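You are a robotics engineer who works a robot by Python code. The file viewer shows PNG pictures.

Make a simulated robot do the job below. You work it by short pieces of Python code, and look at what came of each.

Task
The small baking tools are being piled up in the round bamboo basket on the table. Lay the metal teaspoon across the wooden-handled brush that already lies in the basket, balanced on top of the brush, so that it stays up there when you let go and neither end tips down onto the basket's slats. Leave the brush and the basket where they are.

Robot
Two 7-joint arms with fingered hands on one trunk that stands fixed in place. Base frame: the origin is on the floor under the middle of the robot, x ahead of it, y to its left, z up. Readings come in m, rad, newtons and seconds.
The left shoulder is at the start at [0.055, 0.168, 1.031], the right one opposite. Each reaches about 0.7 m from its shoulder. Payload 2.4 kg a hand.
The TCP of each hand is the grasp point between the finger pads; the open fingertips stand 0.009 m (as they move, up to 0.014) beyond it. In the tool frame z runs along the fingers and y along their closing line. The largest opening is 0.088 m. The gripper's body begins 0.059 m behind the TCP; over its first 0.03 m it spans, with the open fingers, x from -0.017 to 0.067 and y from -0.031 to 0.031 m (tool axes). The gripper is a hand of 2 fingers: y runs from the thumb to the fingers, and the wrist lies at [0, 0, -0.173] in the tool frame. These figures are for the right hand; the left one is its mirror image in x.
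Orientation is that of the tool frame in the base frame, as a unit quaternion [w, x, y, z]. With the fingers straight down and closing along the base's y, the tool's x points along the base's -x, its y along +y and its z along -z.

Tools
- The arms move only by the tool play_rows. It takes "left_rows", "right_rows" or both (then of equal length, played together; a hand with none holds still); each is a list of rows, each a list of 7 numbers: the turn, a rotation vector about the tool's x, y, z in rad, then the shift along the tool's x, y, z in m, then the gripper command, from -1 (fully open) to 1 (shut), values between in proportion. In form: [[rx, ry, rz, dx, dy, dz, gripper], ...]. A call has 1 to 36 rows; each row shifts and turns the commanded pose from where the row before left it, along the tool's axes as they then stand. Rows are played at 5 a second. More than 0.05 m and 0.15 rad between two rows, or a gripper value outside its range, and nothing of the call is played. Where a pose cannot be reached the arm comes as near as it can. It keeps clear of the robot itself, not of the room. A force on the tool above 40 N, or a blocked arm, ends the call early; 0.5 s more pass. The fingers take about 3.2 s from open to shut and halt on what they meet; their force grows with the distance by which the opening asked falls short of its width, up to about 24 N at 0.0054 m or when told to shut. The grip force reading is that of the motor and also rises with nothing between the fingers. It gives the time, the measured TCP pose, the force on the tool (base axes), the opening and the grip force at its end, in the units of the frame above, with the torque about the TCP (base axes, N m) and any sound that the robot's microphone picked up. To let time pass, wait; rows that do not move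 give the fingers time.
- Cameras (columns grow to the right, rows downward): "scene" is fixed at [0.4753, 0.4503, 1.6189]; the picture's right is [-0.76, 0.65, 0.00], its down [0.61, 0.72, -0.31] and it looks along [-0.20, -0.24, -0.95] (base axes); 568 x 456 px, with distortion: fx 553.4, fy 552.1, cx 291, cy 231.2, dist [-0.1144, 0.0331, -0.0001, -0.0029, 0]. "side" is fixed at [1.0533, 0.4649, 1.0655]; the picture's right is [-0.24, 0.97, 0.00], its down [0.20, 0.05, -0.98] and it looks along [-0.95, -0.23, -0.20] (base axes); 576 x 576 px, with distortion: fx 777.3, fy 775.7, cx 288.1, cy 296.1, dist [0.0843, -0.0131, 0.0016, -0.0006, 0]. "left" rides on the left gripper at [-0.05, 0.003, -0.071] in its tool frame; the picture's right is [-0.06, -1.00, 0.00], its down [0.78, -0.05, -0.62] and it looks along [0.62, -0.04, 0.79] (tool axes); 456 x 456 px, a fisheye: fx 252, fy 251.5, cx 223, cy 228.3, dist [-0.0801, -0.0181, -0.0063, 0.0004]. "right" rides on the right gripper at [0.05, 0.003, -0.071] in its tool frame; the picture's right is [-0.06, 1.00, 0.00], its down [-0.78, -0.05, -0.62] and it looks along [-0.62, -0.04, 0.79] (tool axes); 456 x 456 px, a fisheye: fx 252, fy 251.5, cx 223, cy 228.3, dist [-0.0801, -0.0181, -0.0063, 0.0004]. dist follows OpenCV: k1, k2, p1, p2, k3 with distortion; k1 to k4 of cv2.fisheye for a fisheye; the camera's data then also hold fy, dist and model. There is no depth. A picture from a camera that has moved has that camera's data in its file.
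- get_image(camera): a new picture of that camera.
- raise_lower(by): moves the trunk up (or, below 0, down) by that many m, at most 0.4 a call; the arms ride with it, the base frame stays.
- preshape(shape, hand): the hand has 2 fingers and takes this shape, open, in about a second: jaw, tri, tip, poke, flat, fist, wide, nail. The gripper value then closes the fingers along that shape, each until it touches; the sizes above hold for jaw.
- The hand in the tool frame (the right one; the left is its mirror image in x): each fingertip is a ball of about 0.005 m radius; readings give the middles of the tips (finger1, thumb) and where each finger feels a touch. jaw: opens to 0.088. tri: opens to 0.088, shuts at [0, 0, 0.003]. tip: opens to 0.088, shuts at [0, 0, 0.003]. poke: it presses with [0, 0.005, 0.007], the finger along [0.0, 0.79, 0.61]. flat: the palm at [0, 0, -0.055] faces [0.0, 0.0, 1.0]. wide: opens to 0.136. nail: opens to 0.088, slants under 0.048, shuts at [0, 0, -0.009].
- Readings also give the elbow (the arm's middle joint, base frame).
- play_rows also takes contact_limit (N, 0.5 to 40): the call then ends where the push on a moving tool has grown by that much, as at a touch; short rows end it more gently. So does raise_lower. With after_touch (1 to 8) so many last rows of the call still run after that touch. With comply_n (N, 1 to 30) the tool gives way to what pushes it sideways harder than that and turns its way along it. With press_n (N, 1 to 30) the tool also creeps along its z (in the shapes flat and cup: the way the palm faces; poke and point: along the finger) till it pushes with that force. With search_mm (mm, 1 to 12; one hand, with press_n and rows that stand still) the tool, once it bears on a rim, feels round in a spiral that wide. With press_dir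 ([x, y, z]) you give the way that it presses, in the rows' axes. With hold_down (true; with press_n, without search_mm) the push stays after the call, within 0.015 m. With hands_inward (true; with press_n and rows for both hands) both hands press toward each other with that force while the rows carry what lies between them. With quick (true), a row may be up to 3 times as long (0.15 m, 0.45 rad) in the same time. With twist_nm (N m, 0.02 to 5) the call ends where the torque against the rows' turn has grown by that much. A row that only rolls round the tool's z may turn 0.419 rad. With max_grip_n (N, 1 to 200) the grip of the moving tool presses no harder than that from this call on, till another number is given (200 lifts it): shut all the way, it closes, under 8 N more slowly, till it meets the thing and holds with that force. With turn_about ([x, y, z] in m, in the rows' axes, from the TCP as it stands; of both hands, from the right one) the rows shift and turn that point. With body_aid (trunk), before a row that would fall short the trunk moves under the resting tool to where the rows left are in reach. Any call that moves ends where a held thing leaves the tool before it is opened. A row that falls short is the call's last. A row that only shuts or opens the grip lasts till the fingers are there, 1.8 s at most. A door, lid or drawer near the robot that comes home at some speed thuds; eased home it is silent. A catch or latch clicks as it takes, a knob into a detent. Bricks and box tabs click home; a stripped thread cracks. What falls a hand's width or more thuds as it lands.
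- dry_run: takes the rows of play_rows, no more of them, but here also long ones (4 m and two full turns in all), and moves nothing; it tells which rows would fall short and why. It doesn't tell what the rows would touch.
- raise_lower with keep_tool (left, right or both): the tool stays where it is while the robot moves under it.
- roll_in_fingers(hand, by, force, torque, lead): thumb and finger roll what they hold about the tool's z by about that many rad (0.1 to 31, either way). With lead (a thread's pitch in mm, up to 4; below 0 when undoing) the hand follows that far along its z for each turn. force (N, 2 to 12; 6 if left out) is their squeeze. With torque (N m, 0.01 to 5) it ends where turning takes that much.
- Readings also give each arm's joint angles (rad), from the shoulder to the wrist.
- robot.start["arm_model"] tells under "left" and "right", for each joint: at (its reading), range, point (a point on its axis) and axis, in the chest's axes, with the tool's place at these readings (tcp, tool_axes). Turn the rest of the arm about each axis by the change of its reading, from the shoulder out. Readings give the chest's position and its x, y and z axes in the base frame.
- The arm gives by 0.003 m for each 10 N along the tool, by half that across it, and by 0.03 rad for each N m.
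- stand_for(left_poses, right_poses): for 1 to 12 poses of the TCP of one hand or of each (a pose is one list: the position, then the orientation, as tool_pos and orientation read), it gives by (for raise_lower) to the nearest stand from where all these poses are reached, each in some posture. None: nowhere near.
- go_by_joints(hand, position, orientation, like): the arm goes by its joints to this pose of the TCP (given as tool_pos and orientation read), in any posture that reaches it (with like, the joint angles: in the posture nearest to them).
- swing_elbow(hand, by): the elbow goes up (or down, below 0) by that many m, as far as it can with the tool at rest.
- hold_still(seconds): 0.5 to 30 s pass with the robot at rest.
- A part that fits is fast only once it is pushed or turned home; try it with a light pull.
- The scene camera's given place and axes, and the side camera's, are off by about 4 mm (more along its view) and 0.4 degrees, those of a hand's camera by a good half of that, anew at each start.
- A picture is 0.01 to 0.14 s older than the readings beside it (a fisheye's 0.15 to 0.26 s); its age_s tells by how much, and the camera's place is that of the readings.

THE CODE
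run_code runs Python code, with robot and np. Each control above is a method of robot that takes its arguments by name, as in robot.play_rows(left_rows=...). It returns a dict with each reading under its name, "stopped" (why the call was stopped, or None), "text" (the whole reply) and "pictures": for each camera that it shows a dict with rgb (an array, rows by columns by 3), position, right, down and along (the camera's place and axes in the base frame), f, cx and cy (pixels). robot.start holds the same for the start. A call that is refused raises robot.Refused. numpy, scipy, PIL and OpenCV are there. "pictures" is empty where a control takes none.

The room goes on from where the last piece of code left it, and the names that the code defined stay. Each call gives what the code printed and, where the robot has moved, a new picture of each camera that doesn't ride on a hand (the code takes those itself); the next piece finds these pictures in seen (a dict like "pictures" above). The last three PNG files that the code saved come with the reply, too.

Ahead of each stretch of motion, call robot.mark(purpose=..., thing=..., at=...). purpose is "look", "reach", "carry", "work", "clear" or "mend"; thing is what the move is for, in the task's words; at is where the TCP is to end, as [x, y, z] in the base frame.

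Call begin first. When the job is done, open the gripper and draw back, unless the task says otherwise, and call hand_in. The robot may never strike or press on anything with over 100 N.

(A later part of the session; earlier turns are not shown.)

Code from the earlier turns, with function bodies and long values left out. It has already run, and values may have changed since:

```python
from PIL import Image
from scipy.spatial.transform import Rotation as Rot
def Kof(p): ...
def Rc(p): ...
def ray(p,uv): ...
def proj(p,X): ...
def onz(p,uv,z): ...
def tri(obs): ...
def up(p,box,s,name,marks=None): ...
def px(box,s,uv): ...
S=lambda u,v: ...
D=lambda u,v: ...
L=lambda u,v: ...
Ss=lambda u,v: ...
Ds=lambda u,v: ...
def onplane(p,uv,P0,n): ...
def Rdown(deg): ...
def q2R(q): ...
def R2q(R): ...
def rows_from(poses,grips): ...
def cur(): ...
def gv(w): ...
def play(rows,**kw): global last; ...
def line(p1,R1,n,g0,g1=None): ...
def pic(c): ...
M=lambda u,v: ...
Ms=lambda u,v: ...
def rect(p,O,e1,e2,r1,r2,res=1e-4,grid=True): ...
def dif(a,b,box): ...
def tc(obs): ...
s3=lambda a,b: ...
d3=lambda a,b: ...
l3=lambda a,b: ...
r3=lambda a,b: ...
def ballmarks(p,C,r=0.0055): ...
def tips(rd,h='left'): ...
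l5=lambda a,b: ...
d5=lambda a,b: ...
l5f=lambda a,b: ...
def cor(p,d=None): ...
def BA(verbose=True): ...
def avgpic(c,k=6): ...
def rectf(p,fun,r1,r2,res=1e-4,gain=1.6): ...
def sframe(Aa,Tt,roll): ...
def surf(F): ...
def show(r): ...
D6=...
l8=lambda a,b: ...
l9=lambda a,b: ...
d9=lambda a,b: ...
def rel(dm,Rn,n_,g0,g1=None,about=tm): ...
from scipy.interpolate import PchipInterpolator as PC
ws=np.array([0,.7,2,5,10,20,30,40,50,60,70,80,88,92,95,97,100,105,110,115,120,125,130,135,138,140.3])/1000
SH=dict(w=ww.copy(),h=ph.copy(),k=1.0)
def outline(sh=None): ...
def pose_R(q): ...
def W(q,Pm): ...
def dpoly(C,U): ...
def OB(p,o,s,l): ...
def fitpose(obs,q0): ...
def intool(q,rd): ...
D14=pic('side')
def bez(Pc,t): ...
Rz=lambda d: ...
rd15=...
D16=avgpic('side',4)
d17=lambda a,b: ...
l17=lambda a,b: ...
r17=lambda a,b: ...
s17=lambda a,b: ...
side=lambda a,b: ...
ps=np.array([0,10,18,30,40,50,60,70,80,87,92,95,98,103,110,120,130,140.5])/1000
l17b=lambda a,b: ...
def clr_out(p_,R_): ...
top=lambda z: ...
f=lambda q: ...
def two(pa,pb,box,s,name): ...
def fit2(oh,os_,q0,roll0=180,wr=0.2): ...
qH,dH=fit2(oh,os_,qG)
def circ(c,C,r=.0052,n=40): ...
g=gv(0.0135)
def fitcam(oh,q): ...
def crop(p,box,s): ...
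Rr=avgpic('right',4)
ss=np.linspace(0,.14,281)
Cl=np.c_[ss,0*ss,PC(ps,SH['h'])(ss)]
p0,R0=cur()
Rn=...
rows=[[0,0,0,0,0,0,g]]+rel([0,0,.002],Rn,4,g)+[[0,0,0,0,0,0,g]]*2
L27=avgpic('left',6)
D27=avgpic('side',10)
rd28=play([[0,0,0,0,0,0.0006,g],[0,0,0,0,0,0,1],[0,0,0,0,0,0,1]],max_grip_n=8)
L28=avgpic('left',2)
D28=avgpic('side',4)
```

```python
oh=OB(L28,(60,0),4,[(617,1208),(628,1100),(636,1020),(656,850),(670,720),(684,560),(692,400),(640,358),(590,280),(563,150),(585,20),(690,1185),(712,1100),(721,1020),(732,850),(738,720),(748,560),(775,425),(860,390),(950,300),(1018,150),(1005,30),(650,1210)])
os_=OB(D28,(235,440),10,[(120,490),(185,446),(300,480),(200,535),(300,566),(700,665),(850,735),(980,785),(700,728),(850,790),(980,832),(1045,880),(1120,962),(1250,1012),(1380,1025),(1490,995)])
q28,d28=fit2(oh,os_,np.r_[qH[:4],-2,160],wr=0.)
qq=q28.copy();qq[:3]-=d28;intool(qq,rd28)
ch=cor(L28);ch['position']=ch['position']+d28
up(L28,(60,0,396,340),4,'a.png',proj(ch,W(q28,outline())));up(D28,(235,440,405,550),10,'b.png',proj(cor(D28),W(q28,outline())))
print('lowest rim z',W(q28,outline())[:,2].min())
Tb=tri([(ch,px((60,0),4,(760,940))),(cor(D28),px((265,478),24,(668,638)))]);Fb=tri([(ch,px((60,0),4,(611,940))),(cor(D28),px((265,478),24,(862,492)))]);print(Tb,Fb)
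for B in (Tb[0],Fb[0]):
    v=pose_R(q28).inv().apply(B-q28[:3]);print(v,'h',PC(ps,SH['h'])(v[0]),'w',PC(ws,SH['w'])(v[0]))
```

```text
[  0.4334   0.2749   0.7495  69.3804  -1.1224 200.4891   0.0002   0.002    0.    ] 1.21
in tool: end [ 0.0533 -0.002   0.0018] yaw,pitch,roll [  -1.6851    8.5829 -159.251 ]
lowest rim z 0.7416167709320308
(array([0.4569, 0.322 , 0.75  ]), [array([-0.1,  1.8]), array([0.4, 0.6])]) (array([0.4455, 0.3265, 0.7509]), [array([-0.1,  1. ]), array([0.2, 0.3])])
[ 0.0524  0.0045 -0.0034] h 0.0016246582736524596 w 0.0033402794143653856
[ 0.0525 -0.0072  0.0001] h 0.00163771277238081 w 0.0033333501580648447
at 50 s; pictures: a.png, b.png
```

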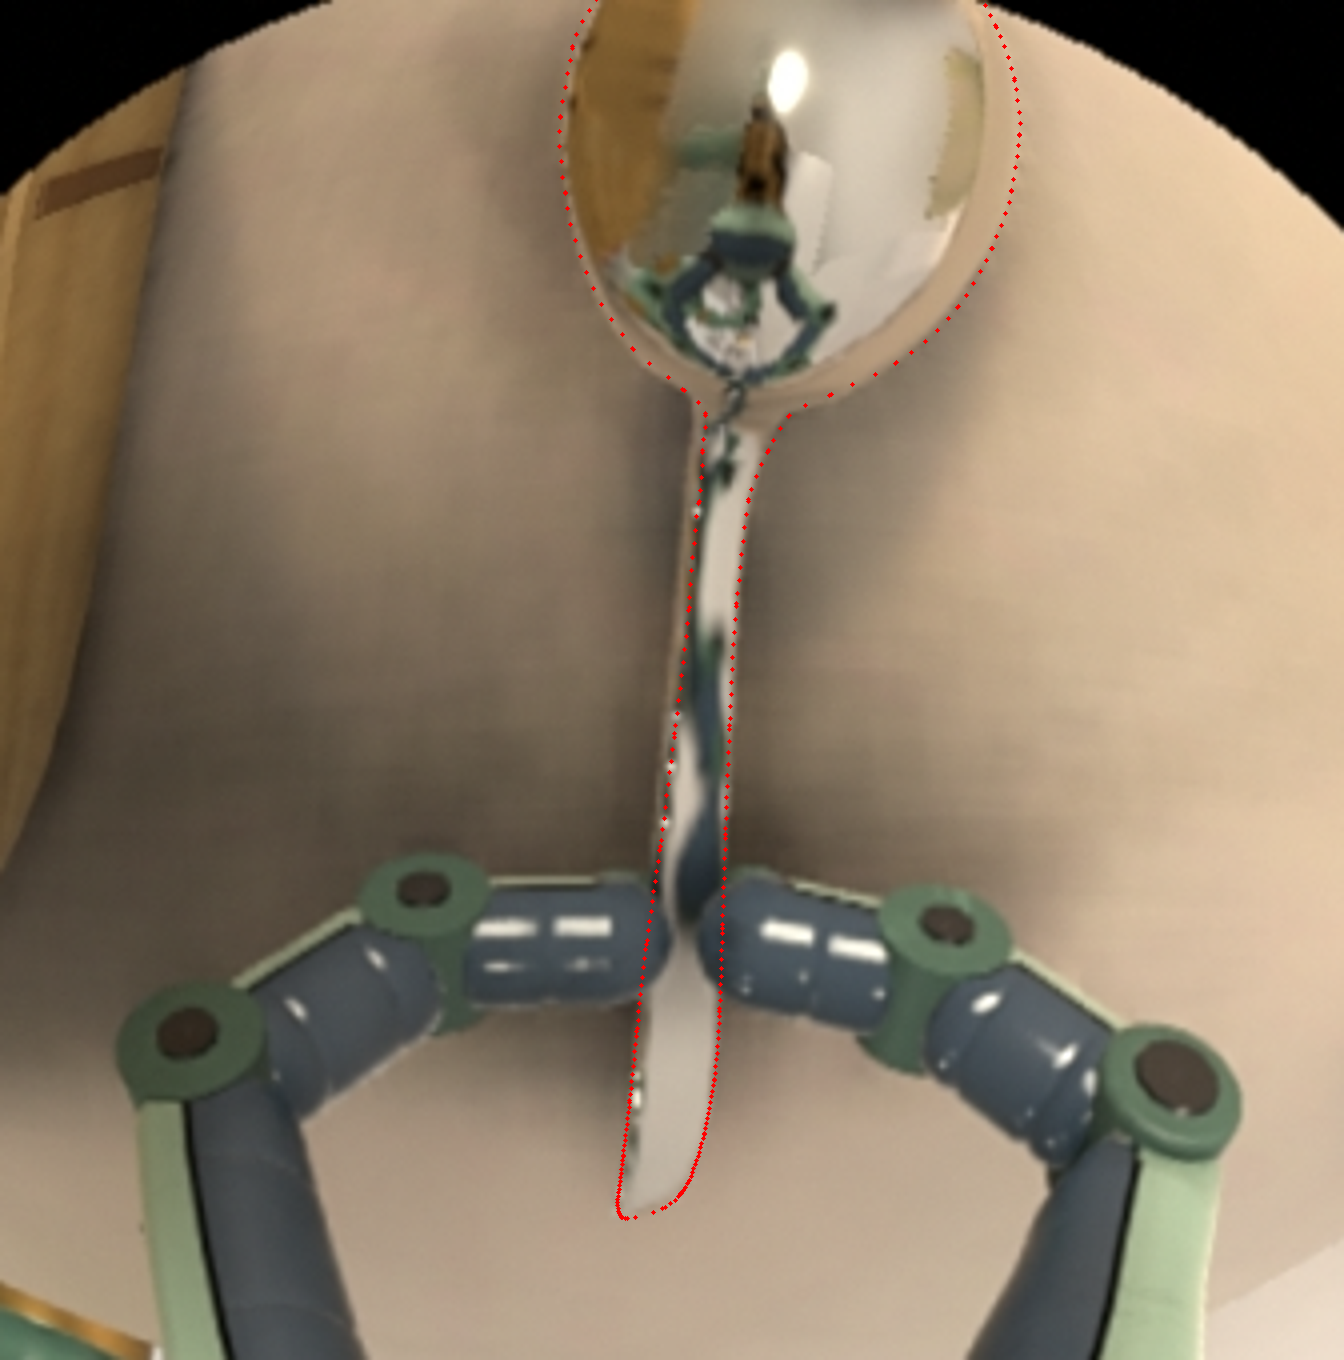

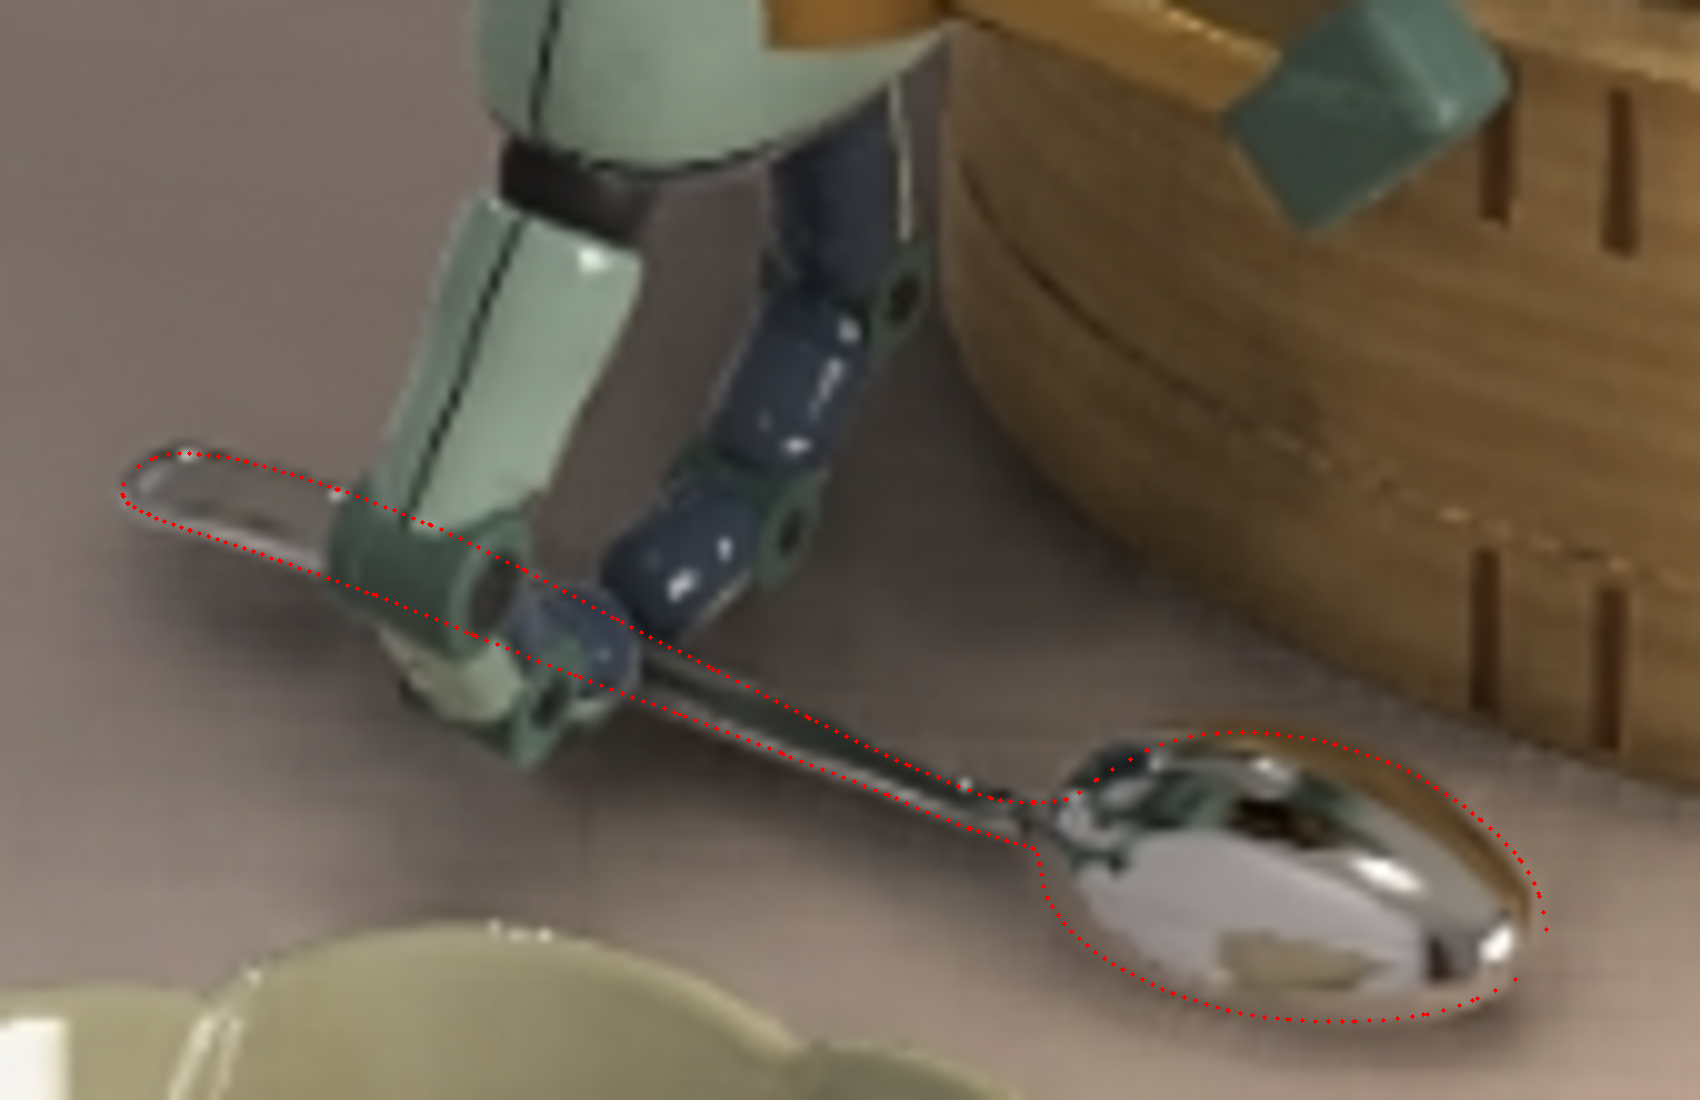

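```python
p0,R0=cur()
robot.mark(purpose='carry',thing='metal teaspoon',at=[float(v) for v in p0+[0,0,.008]])
rd29=play(rel([0,0,.008],R0,3,1)+[[0,0,0,0,0,0,1]]*2)
L29=avgpic('left',2);D29=avgpic('side',4)
up(L29,(60,0,396,380),4,'a.png');up(D29,(235,440,405,550),10,'c.png');
```

```text
time_s: 50.8
left_tool_pos: [0.4495, 0.3222, 0.7504]
left_orientation: [-0.069, -0.579, 0.811, -0.049]
left_contact_force: [-0.5, 0.3, 0.5]
left_mean force: [0.17, -0.01, -0.19]
left_torque: [0.0, -0.01, -0.05]
left_gripper_width: 0.0016
left_grip_force: 8.0
left_fingertips: [[-0.0002, 0.0054, -0.0094], [0.0001, -0.0076, -0.0086]]
left_touch: [[-0.0013, 0.0008, -0.0068], [0.001, -0.0044, -0.0047]]
left_joint angles: [-1.127, 2.339, 0.511, 1.262, -0.796, 0.93, -0.318]
left joints allow a turn about the tool's z of: [2.618, -3.491]
at 51 s; pictures: scene, side, a.png, c.png
```

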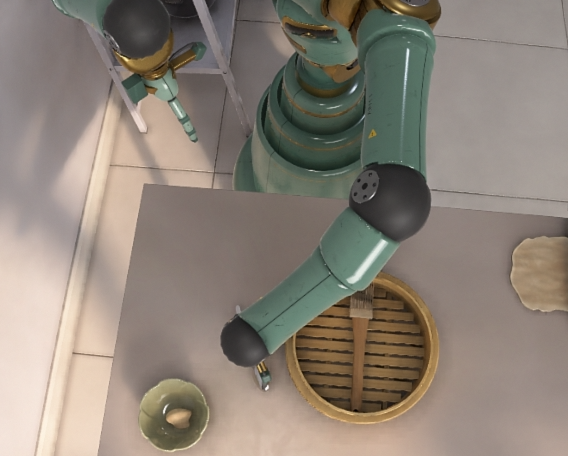

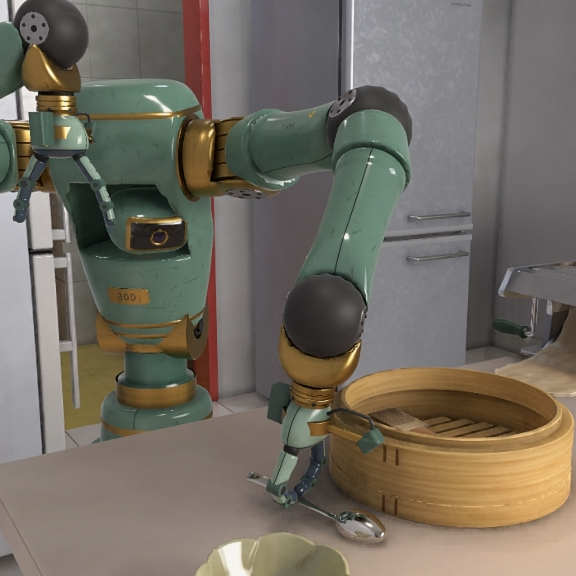

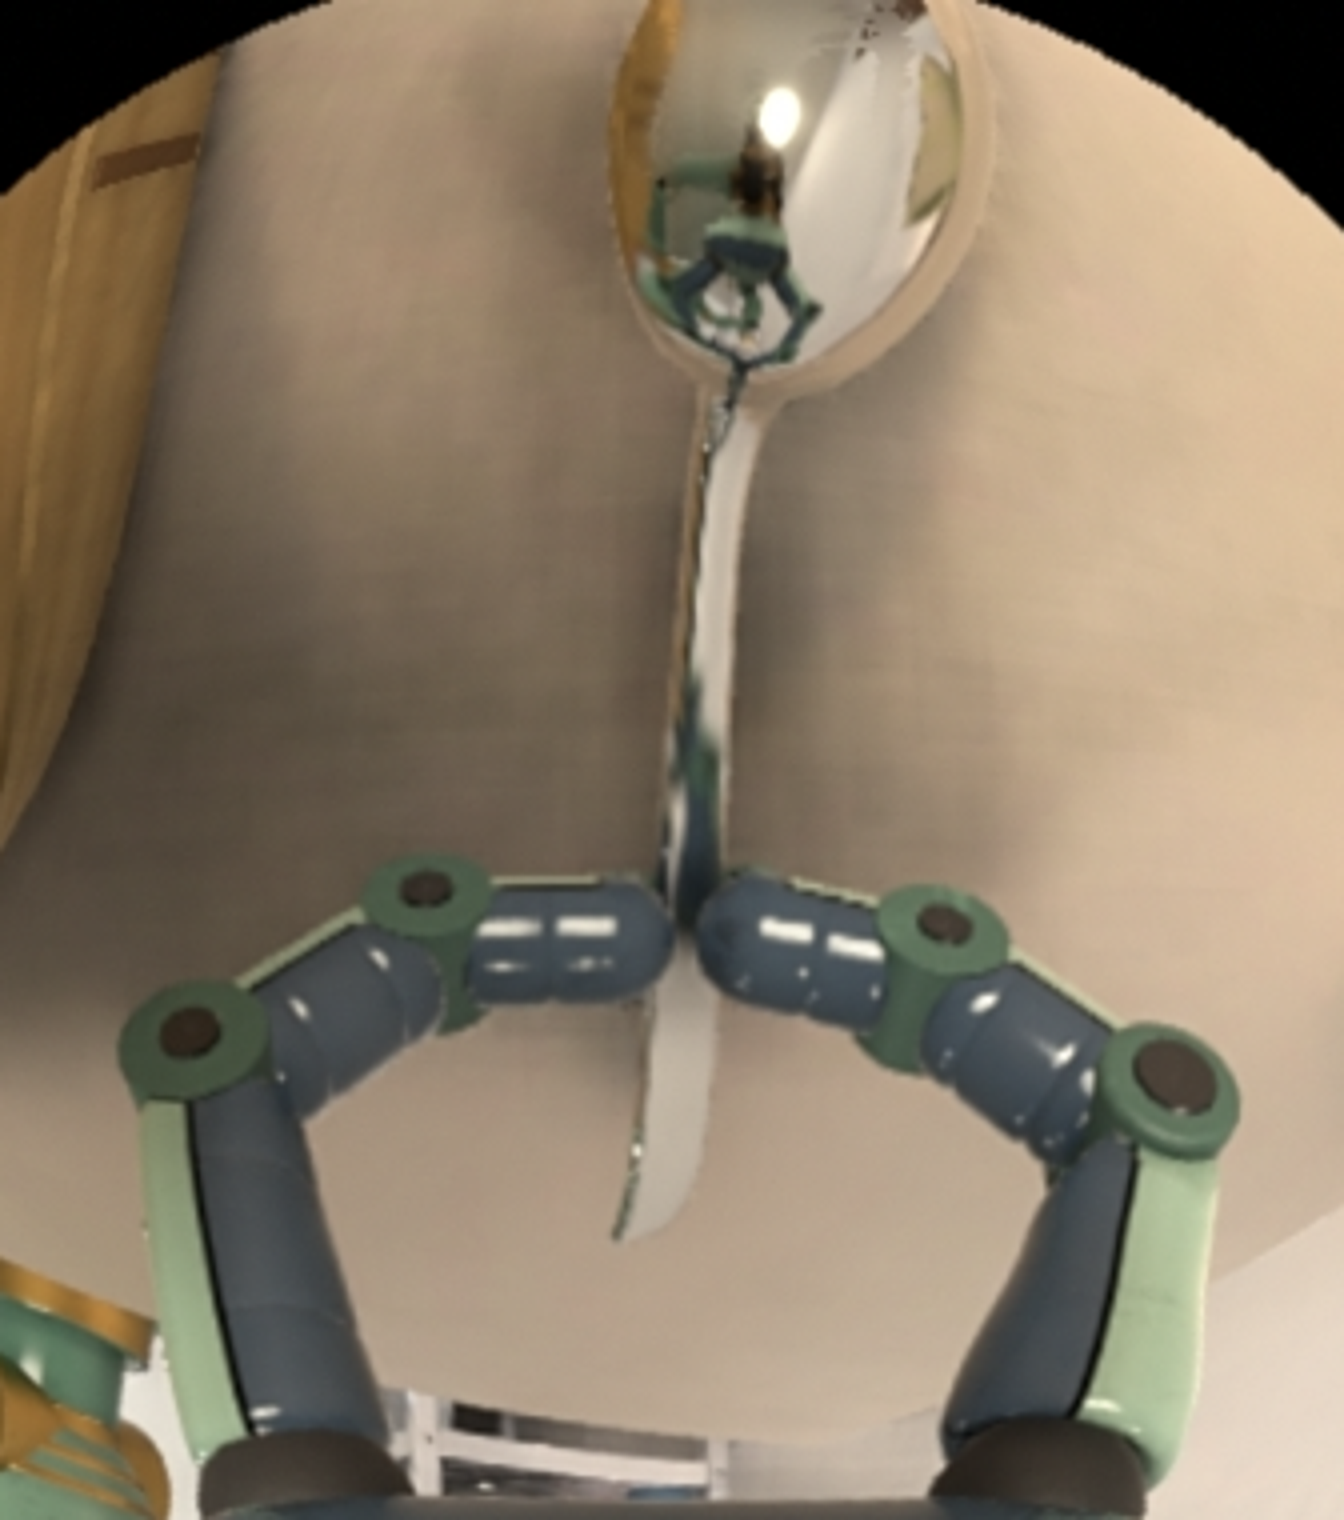

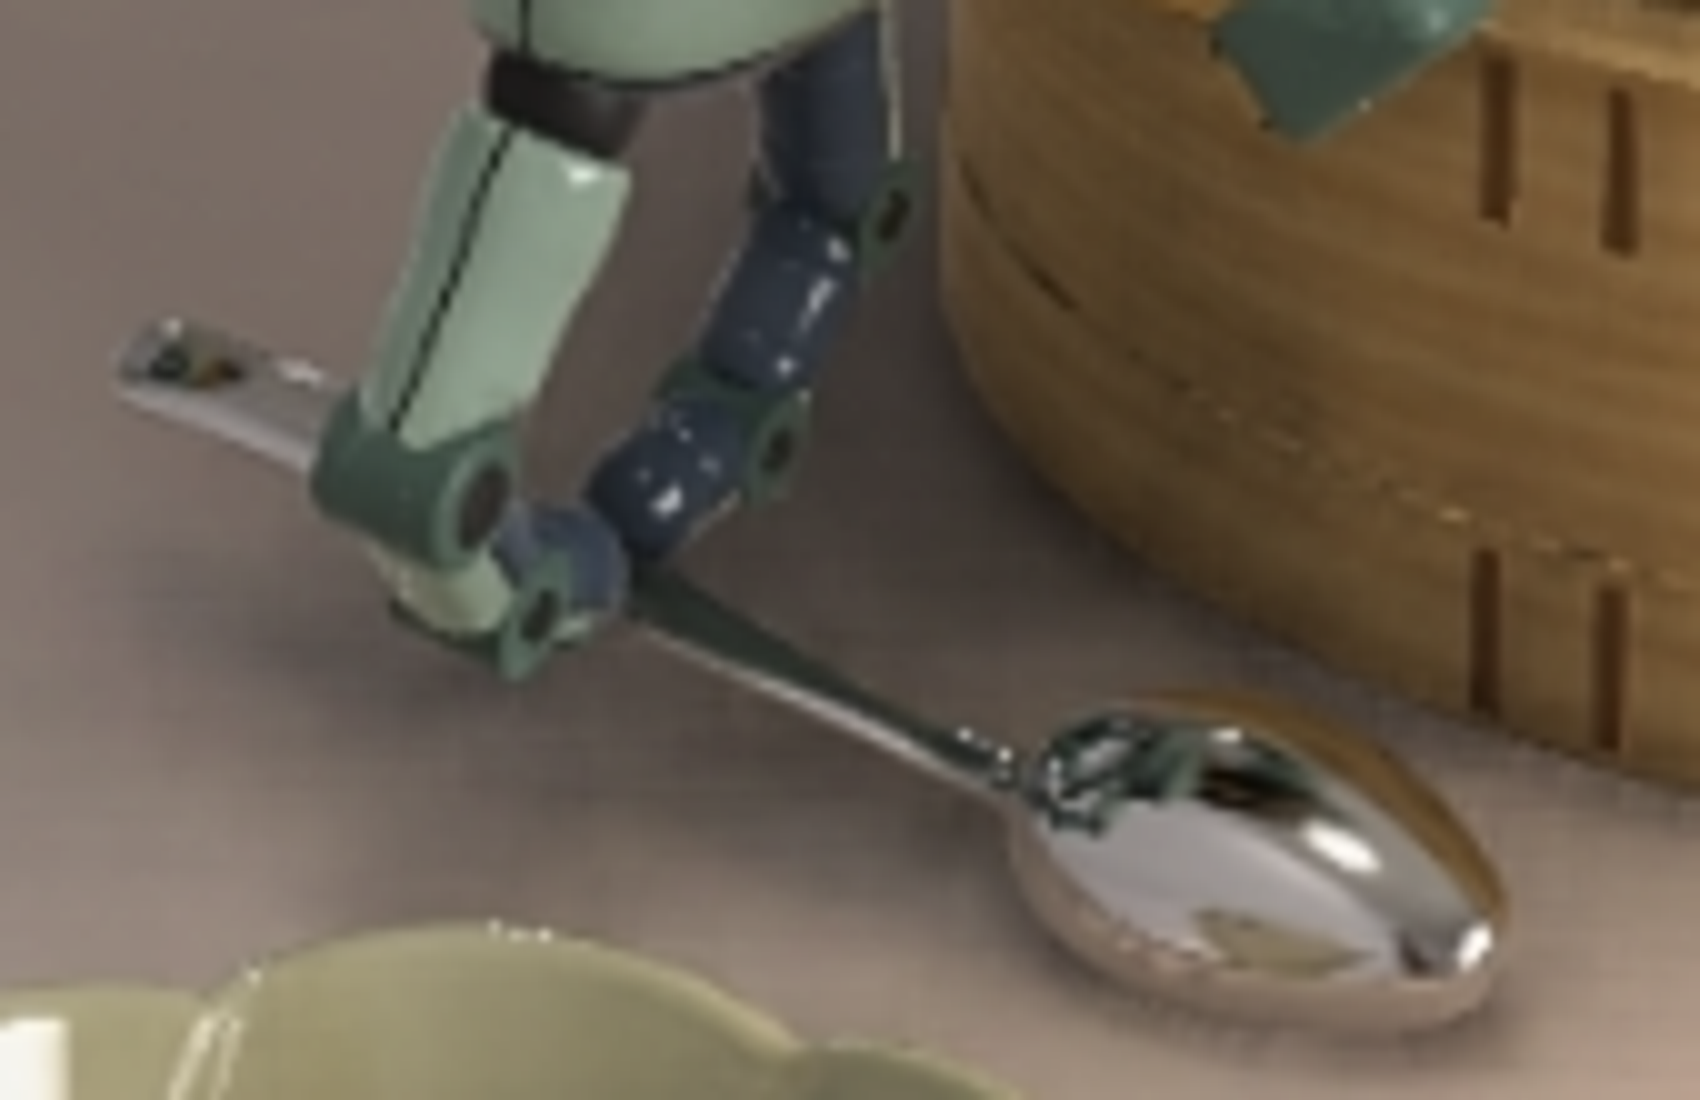

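```python
oh=OB(L29,(60,0),4,[(612,1238),(630,1150),(642,1030),(662,850),(672,720),(684,560),(697,390),(650,345),(618,260),(607,150),(630,20),(680,1215),(705,1140),(717,1030),(730,850),(735,720),(745,560),(778,410),(850,380),(940,290),(995,140),(985,30),(650,1234)])
os_=OB(D29,(235,440),10,[(112,375),(170,318),(300,365),(180,418),(280,462),(700,605),(850,685),(970,735),(700,660),(850,735),(970,790),(1015,860),(1100,960),(1250,1022),(1380,1033),(1480,995)])
q29,d29=fit2(oh,os_,q28,wr=0.)
qq=q29.copy();qq[:3]-=d29;intool(qq,rd29)
ch=cor(L29);ch['position']=ch['position']+d29
up(L29,(60,0,396,340),4,'a.png',proj(ch,W(q29,outline())));up(D29,(235,440,405,550),10,'b.png',proj(cor(D29),W(q29,outline())))
print('lowest rim z',W(q29,outline())[:,2].min())
Tb=tri([(ch,px((60,0),4,(758,939))),(cor(D29),px((235,440),10,(565,566)))]);Fb=tri([(ch,px((60,0),4,(614,940))),(cor(D29),px((235,440),10,(645,505)))]);print(Tb,Fb)
for B in (Tb[0],Fb[0]):
    v=pose_R(q29).inv().apply(B-q29[:3]);print(v,'h',PC(ps,SH['h'])(v[0]),'w',PC(ws,SH['w'])(v[0]))
```

```text
[  0.4335   0.274    0.7619  68.3674  -6.282  207.43     0.       0.0015   0.0003] 1.32
in tool: end [ 0.0533 -0.001  -0.0023] yaw,pitch,roll [  -2.6705    3.4173 -152.1415]
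lowest rim z 0.741802899809624
(array([0.4576, 0.3211, 0.7576]), [array([-0.1,  1.9]), array([0.4, 0.6])]) (array([0.4467, 0.3255, 0.7587]), [array([-0.1,  1.3]), array([0.3, 0.4])])
[ 0.0528  0.0038 -0.0036] h 0.0016775677698005525 w 0.003311991780281028
[ 0.0527 -0.0072  0.0008] h 0.0016767479655120105 w 0.003312434104868945
at 51 s; pictures: a.png, b.png
```

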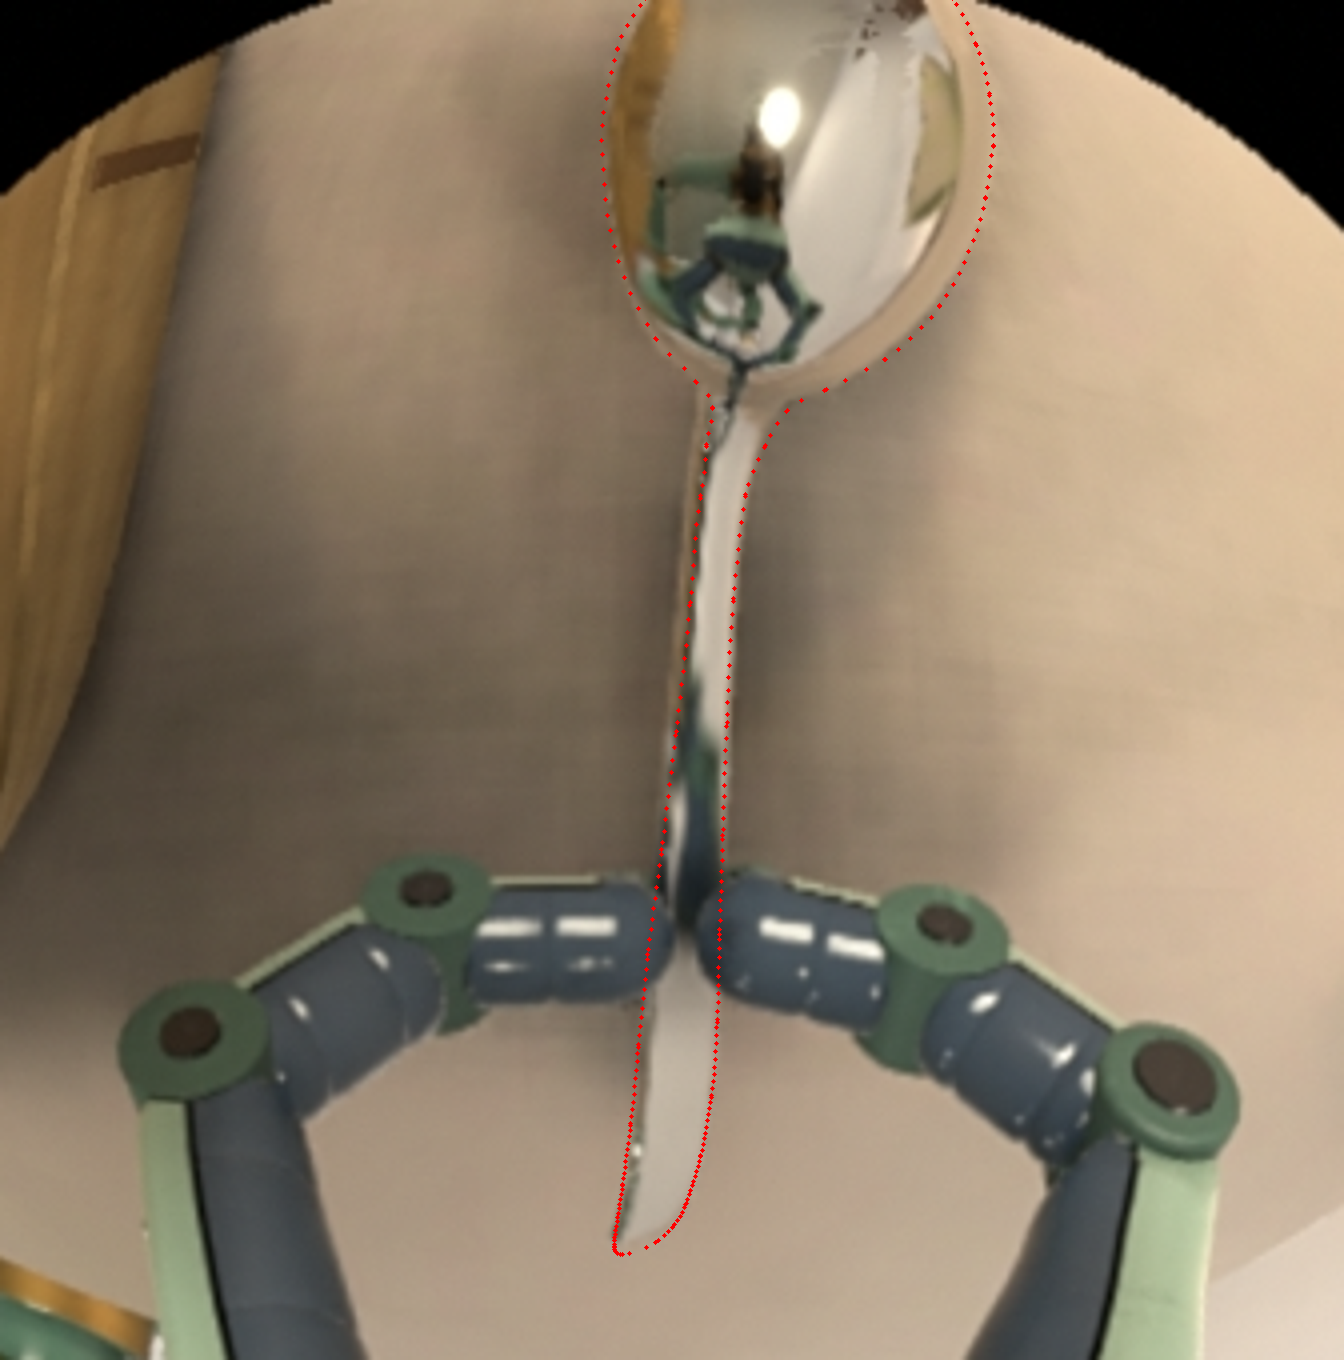

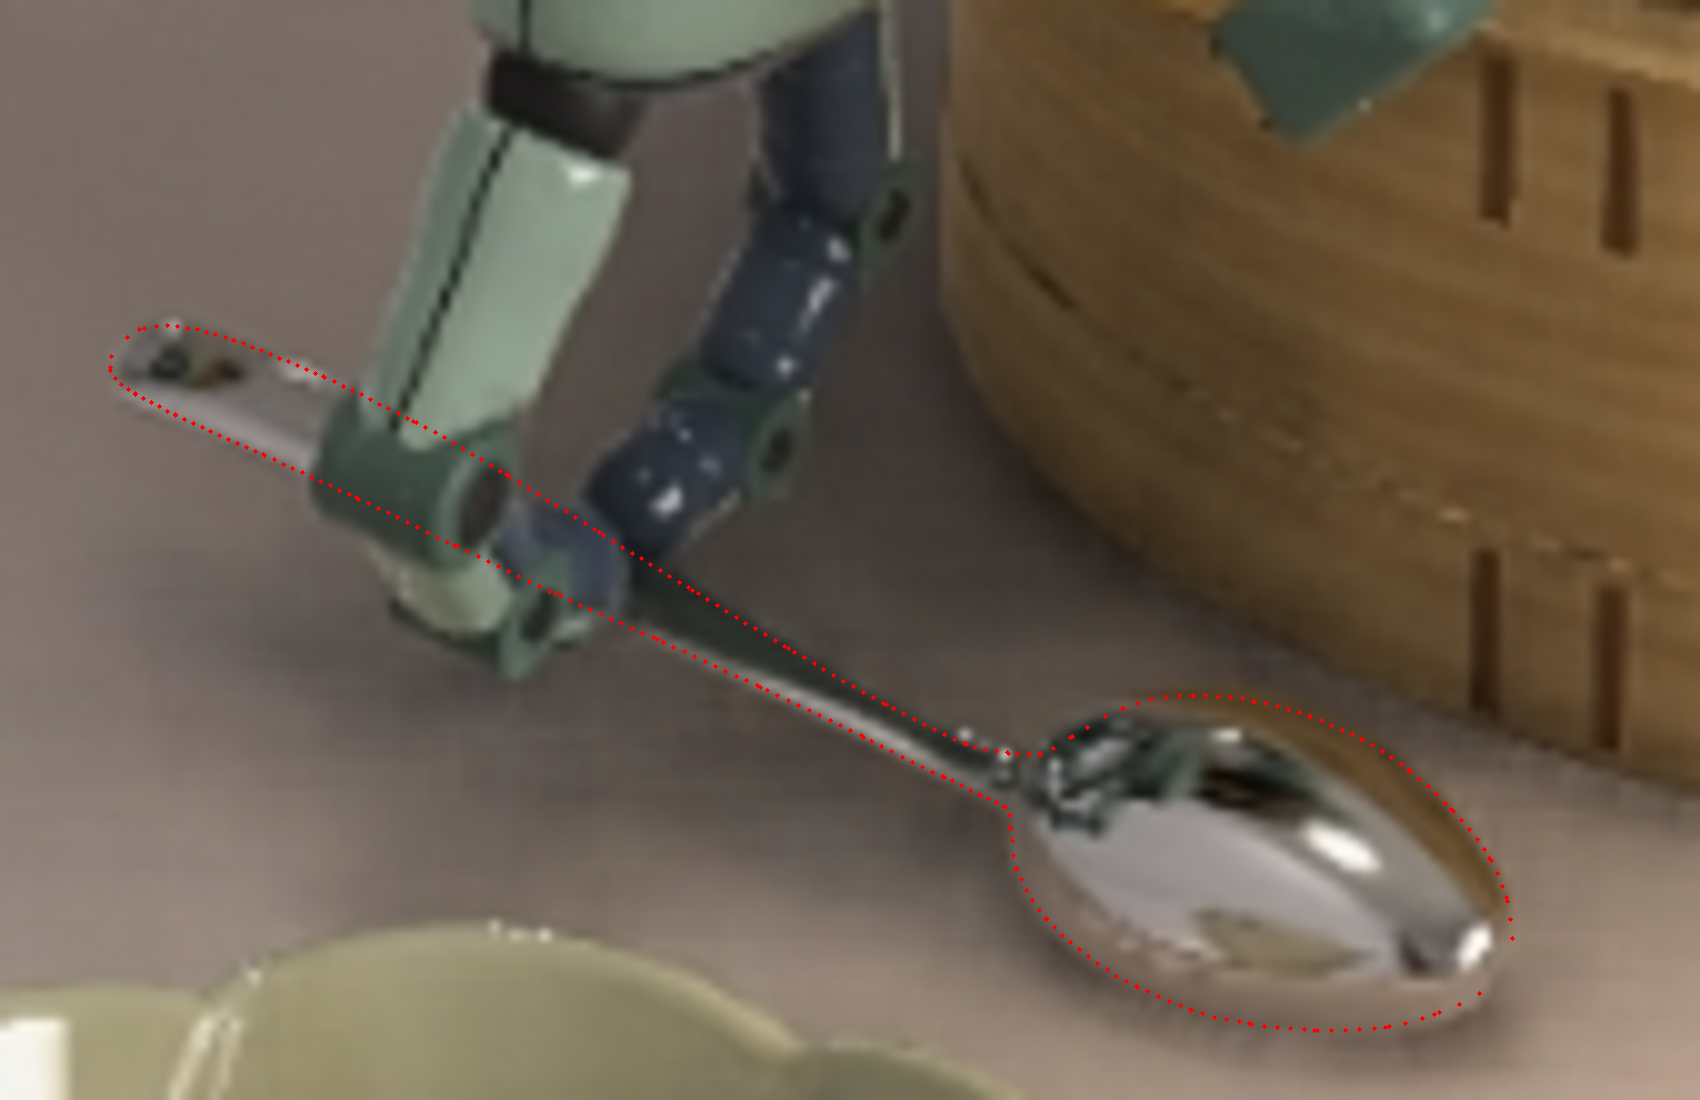

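```python
for k in ['rd11','rd12','rd13','rd14','rd20','rd21','rd22']: print(k,globals()[k].get('left_touch'))
p0,R0=cur()
robot.mark(purpose='mend',thing='metal teaspoon',at=[float(v) for v in p0-[0,0,.007]])
rd30=play(rel([0,0,-.007],R0,3,1)+[[0,0,0,0,0,0,g]]*3)
L30=avgpic('left',6);D30=avgpic('side',10)
up(D30,(265,478,325,523),24,'b.png');up(L30,(60,0,396,380),4,'a.png');up(D30,(235,440,405,550),10,'c.png');
```

```text
rd11 [[0.0, 0.0034, -0.0053], [0.0014, -0.0039, -0.0064]]
rd12 [[-0.0007, 0.0031, -0.0036], [-0.0005, -0.0044, -0.0062]]
rd13 [[0.0, 0.0021, -0.0048], [-0.0012, -0.0045, -0.005]]
rd14 [[-0.0027, 0.0021, -0.0042], [-0.001, -0.0042, -0.0056]]
rd20 [[0.0029, 0.0031, -0.0038], [0.0033, -0.0035, -0.0043]]
rd21 [[0.0028, 0.004, -0.0039], [0.0029, -0.0043, -0.0042]]
rd22 [[0.0015, 0.005, -0.0045], [0.0025, -0.0037, -0.0041]]
time_s: 52.7
left_tool_pos: [0.4484, 0.3235, 0.7416]
left_orientation: [-0.069, -0.579, 0.811, -0.049]
left_contact_force: [0.0, -0.5, 0.5]
left_mean force: [0.07, -0.45, 0.16]
left_torque: [0.0, 0.02, -0.03]
left_gripper_width: 0.0133
left_grip_force: 0.0
left_fingertips: [[0.0, 0.0117, -0.0078], [-0.0001, -0.013, -0.0088]]
left_joint angles: [-1.152, 2.342, 0.517, 1.25, -0.792, 0.916, -0.328]
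left joints allow a turn about the tool's z of: [2.618, -3.491]
at 53 s; pictures: scene, side, b.png, a.png, c.png
```

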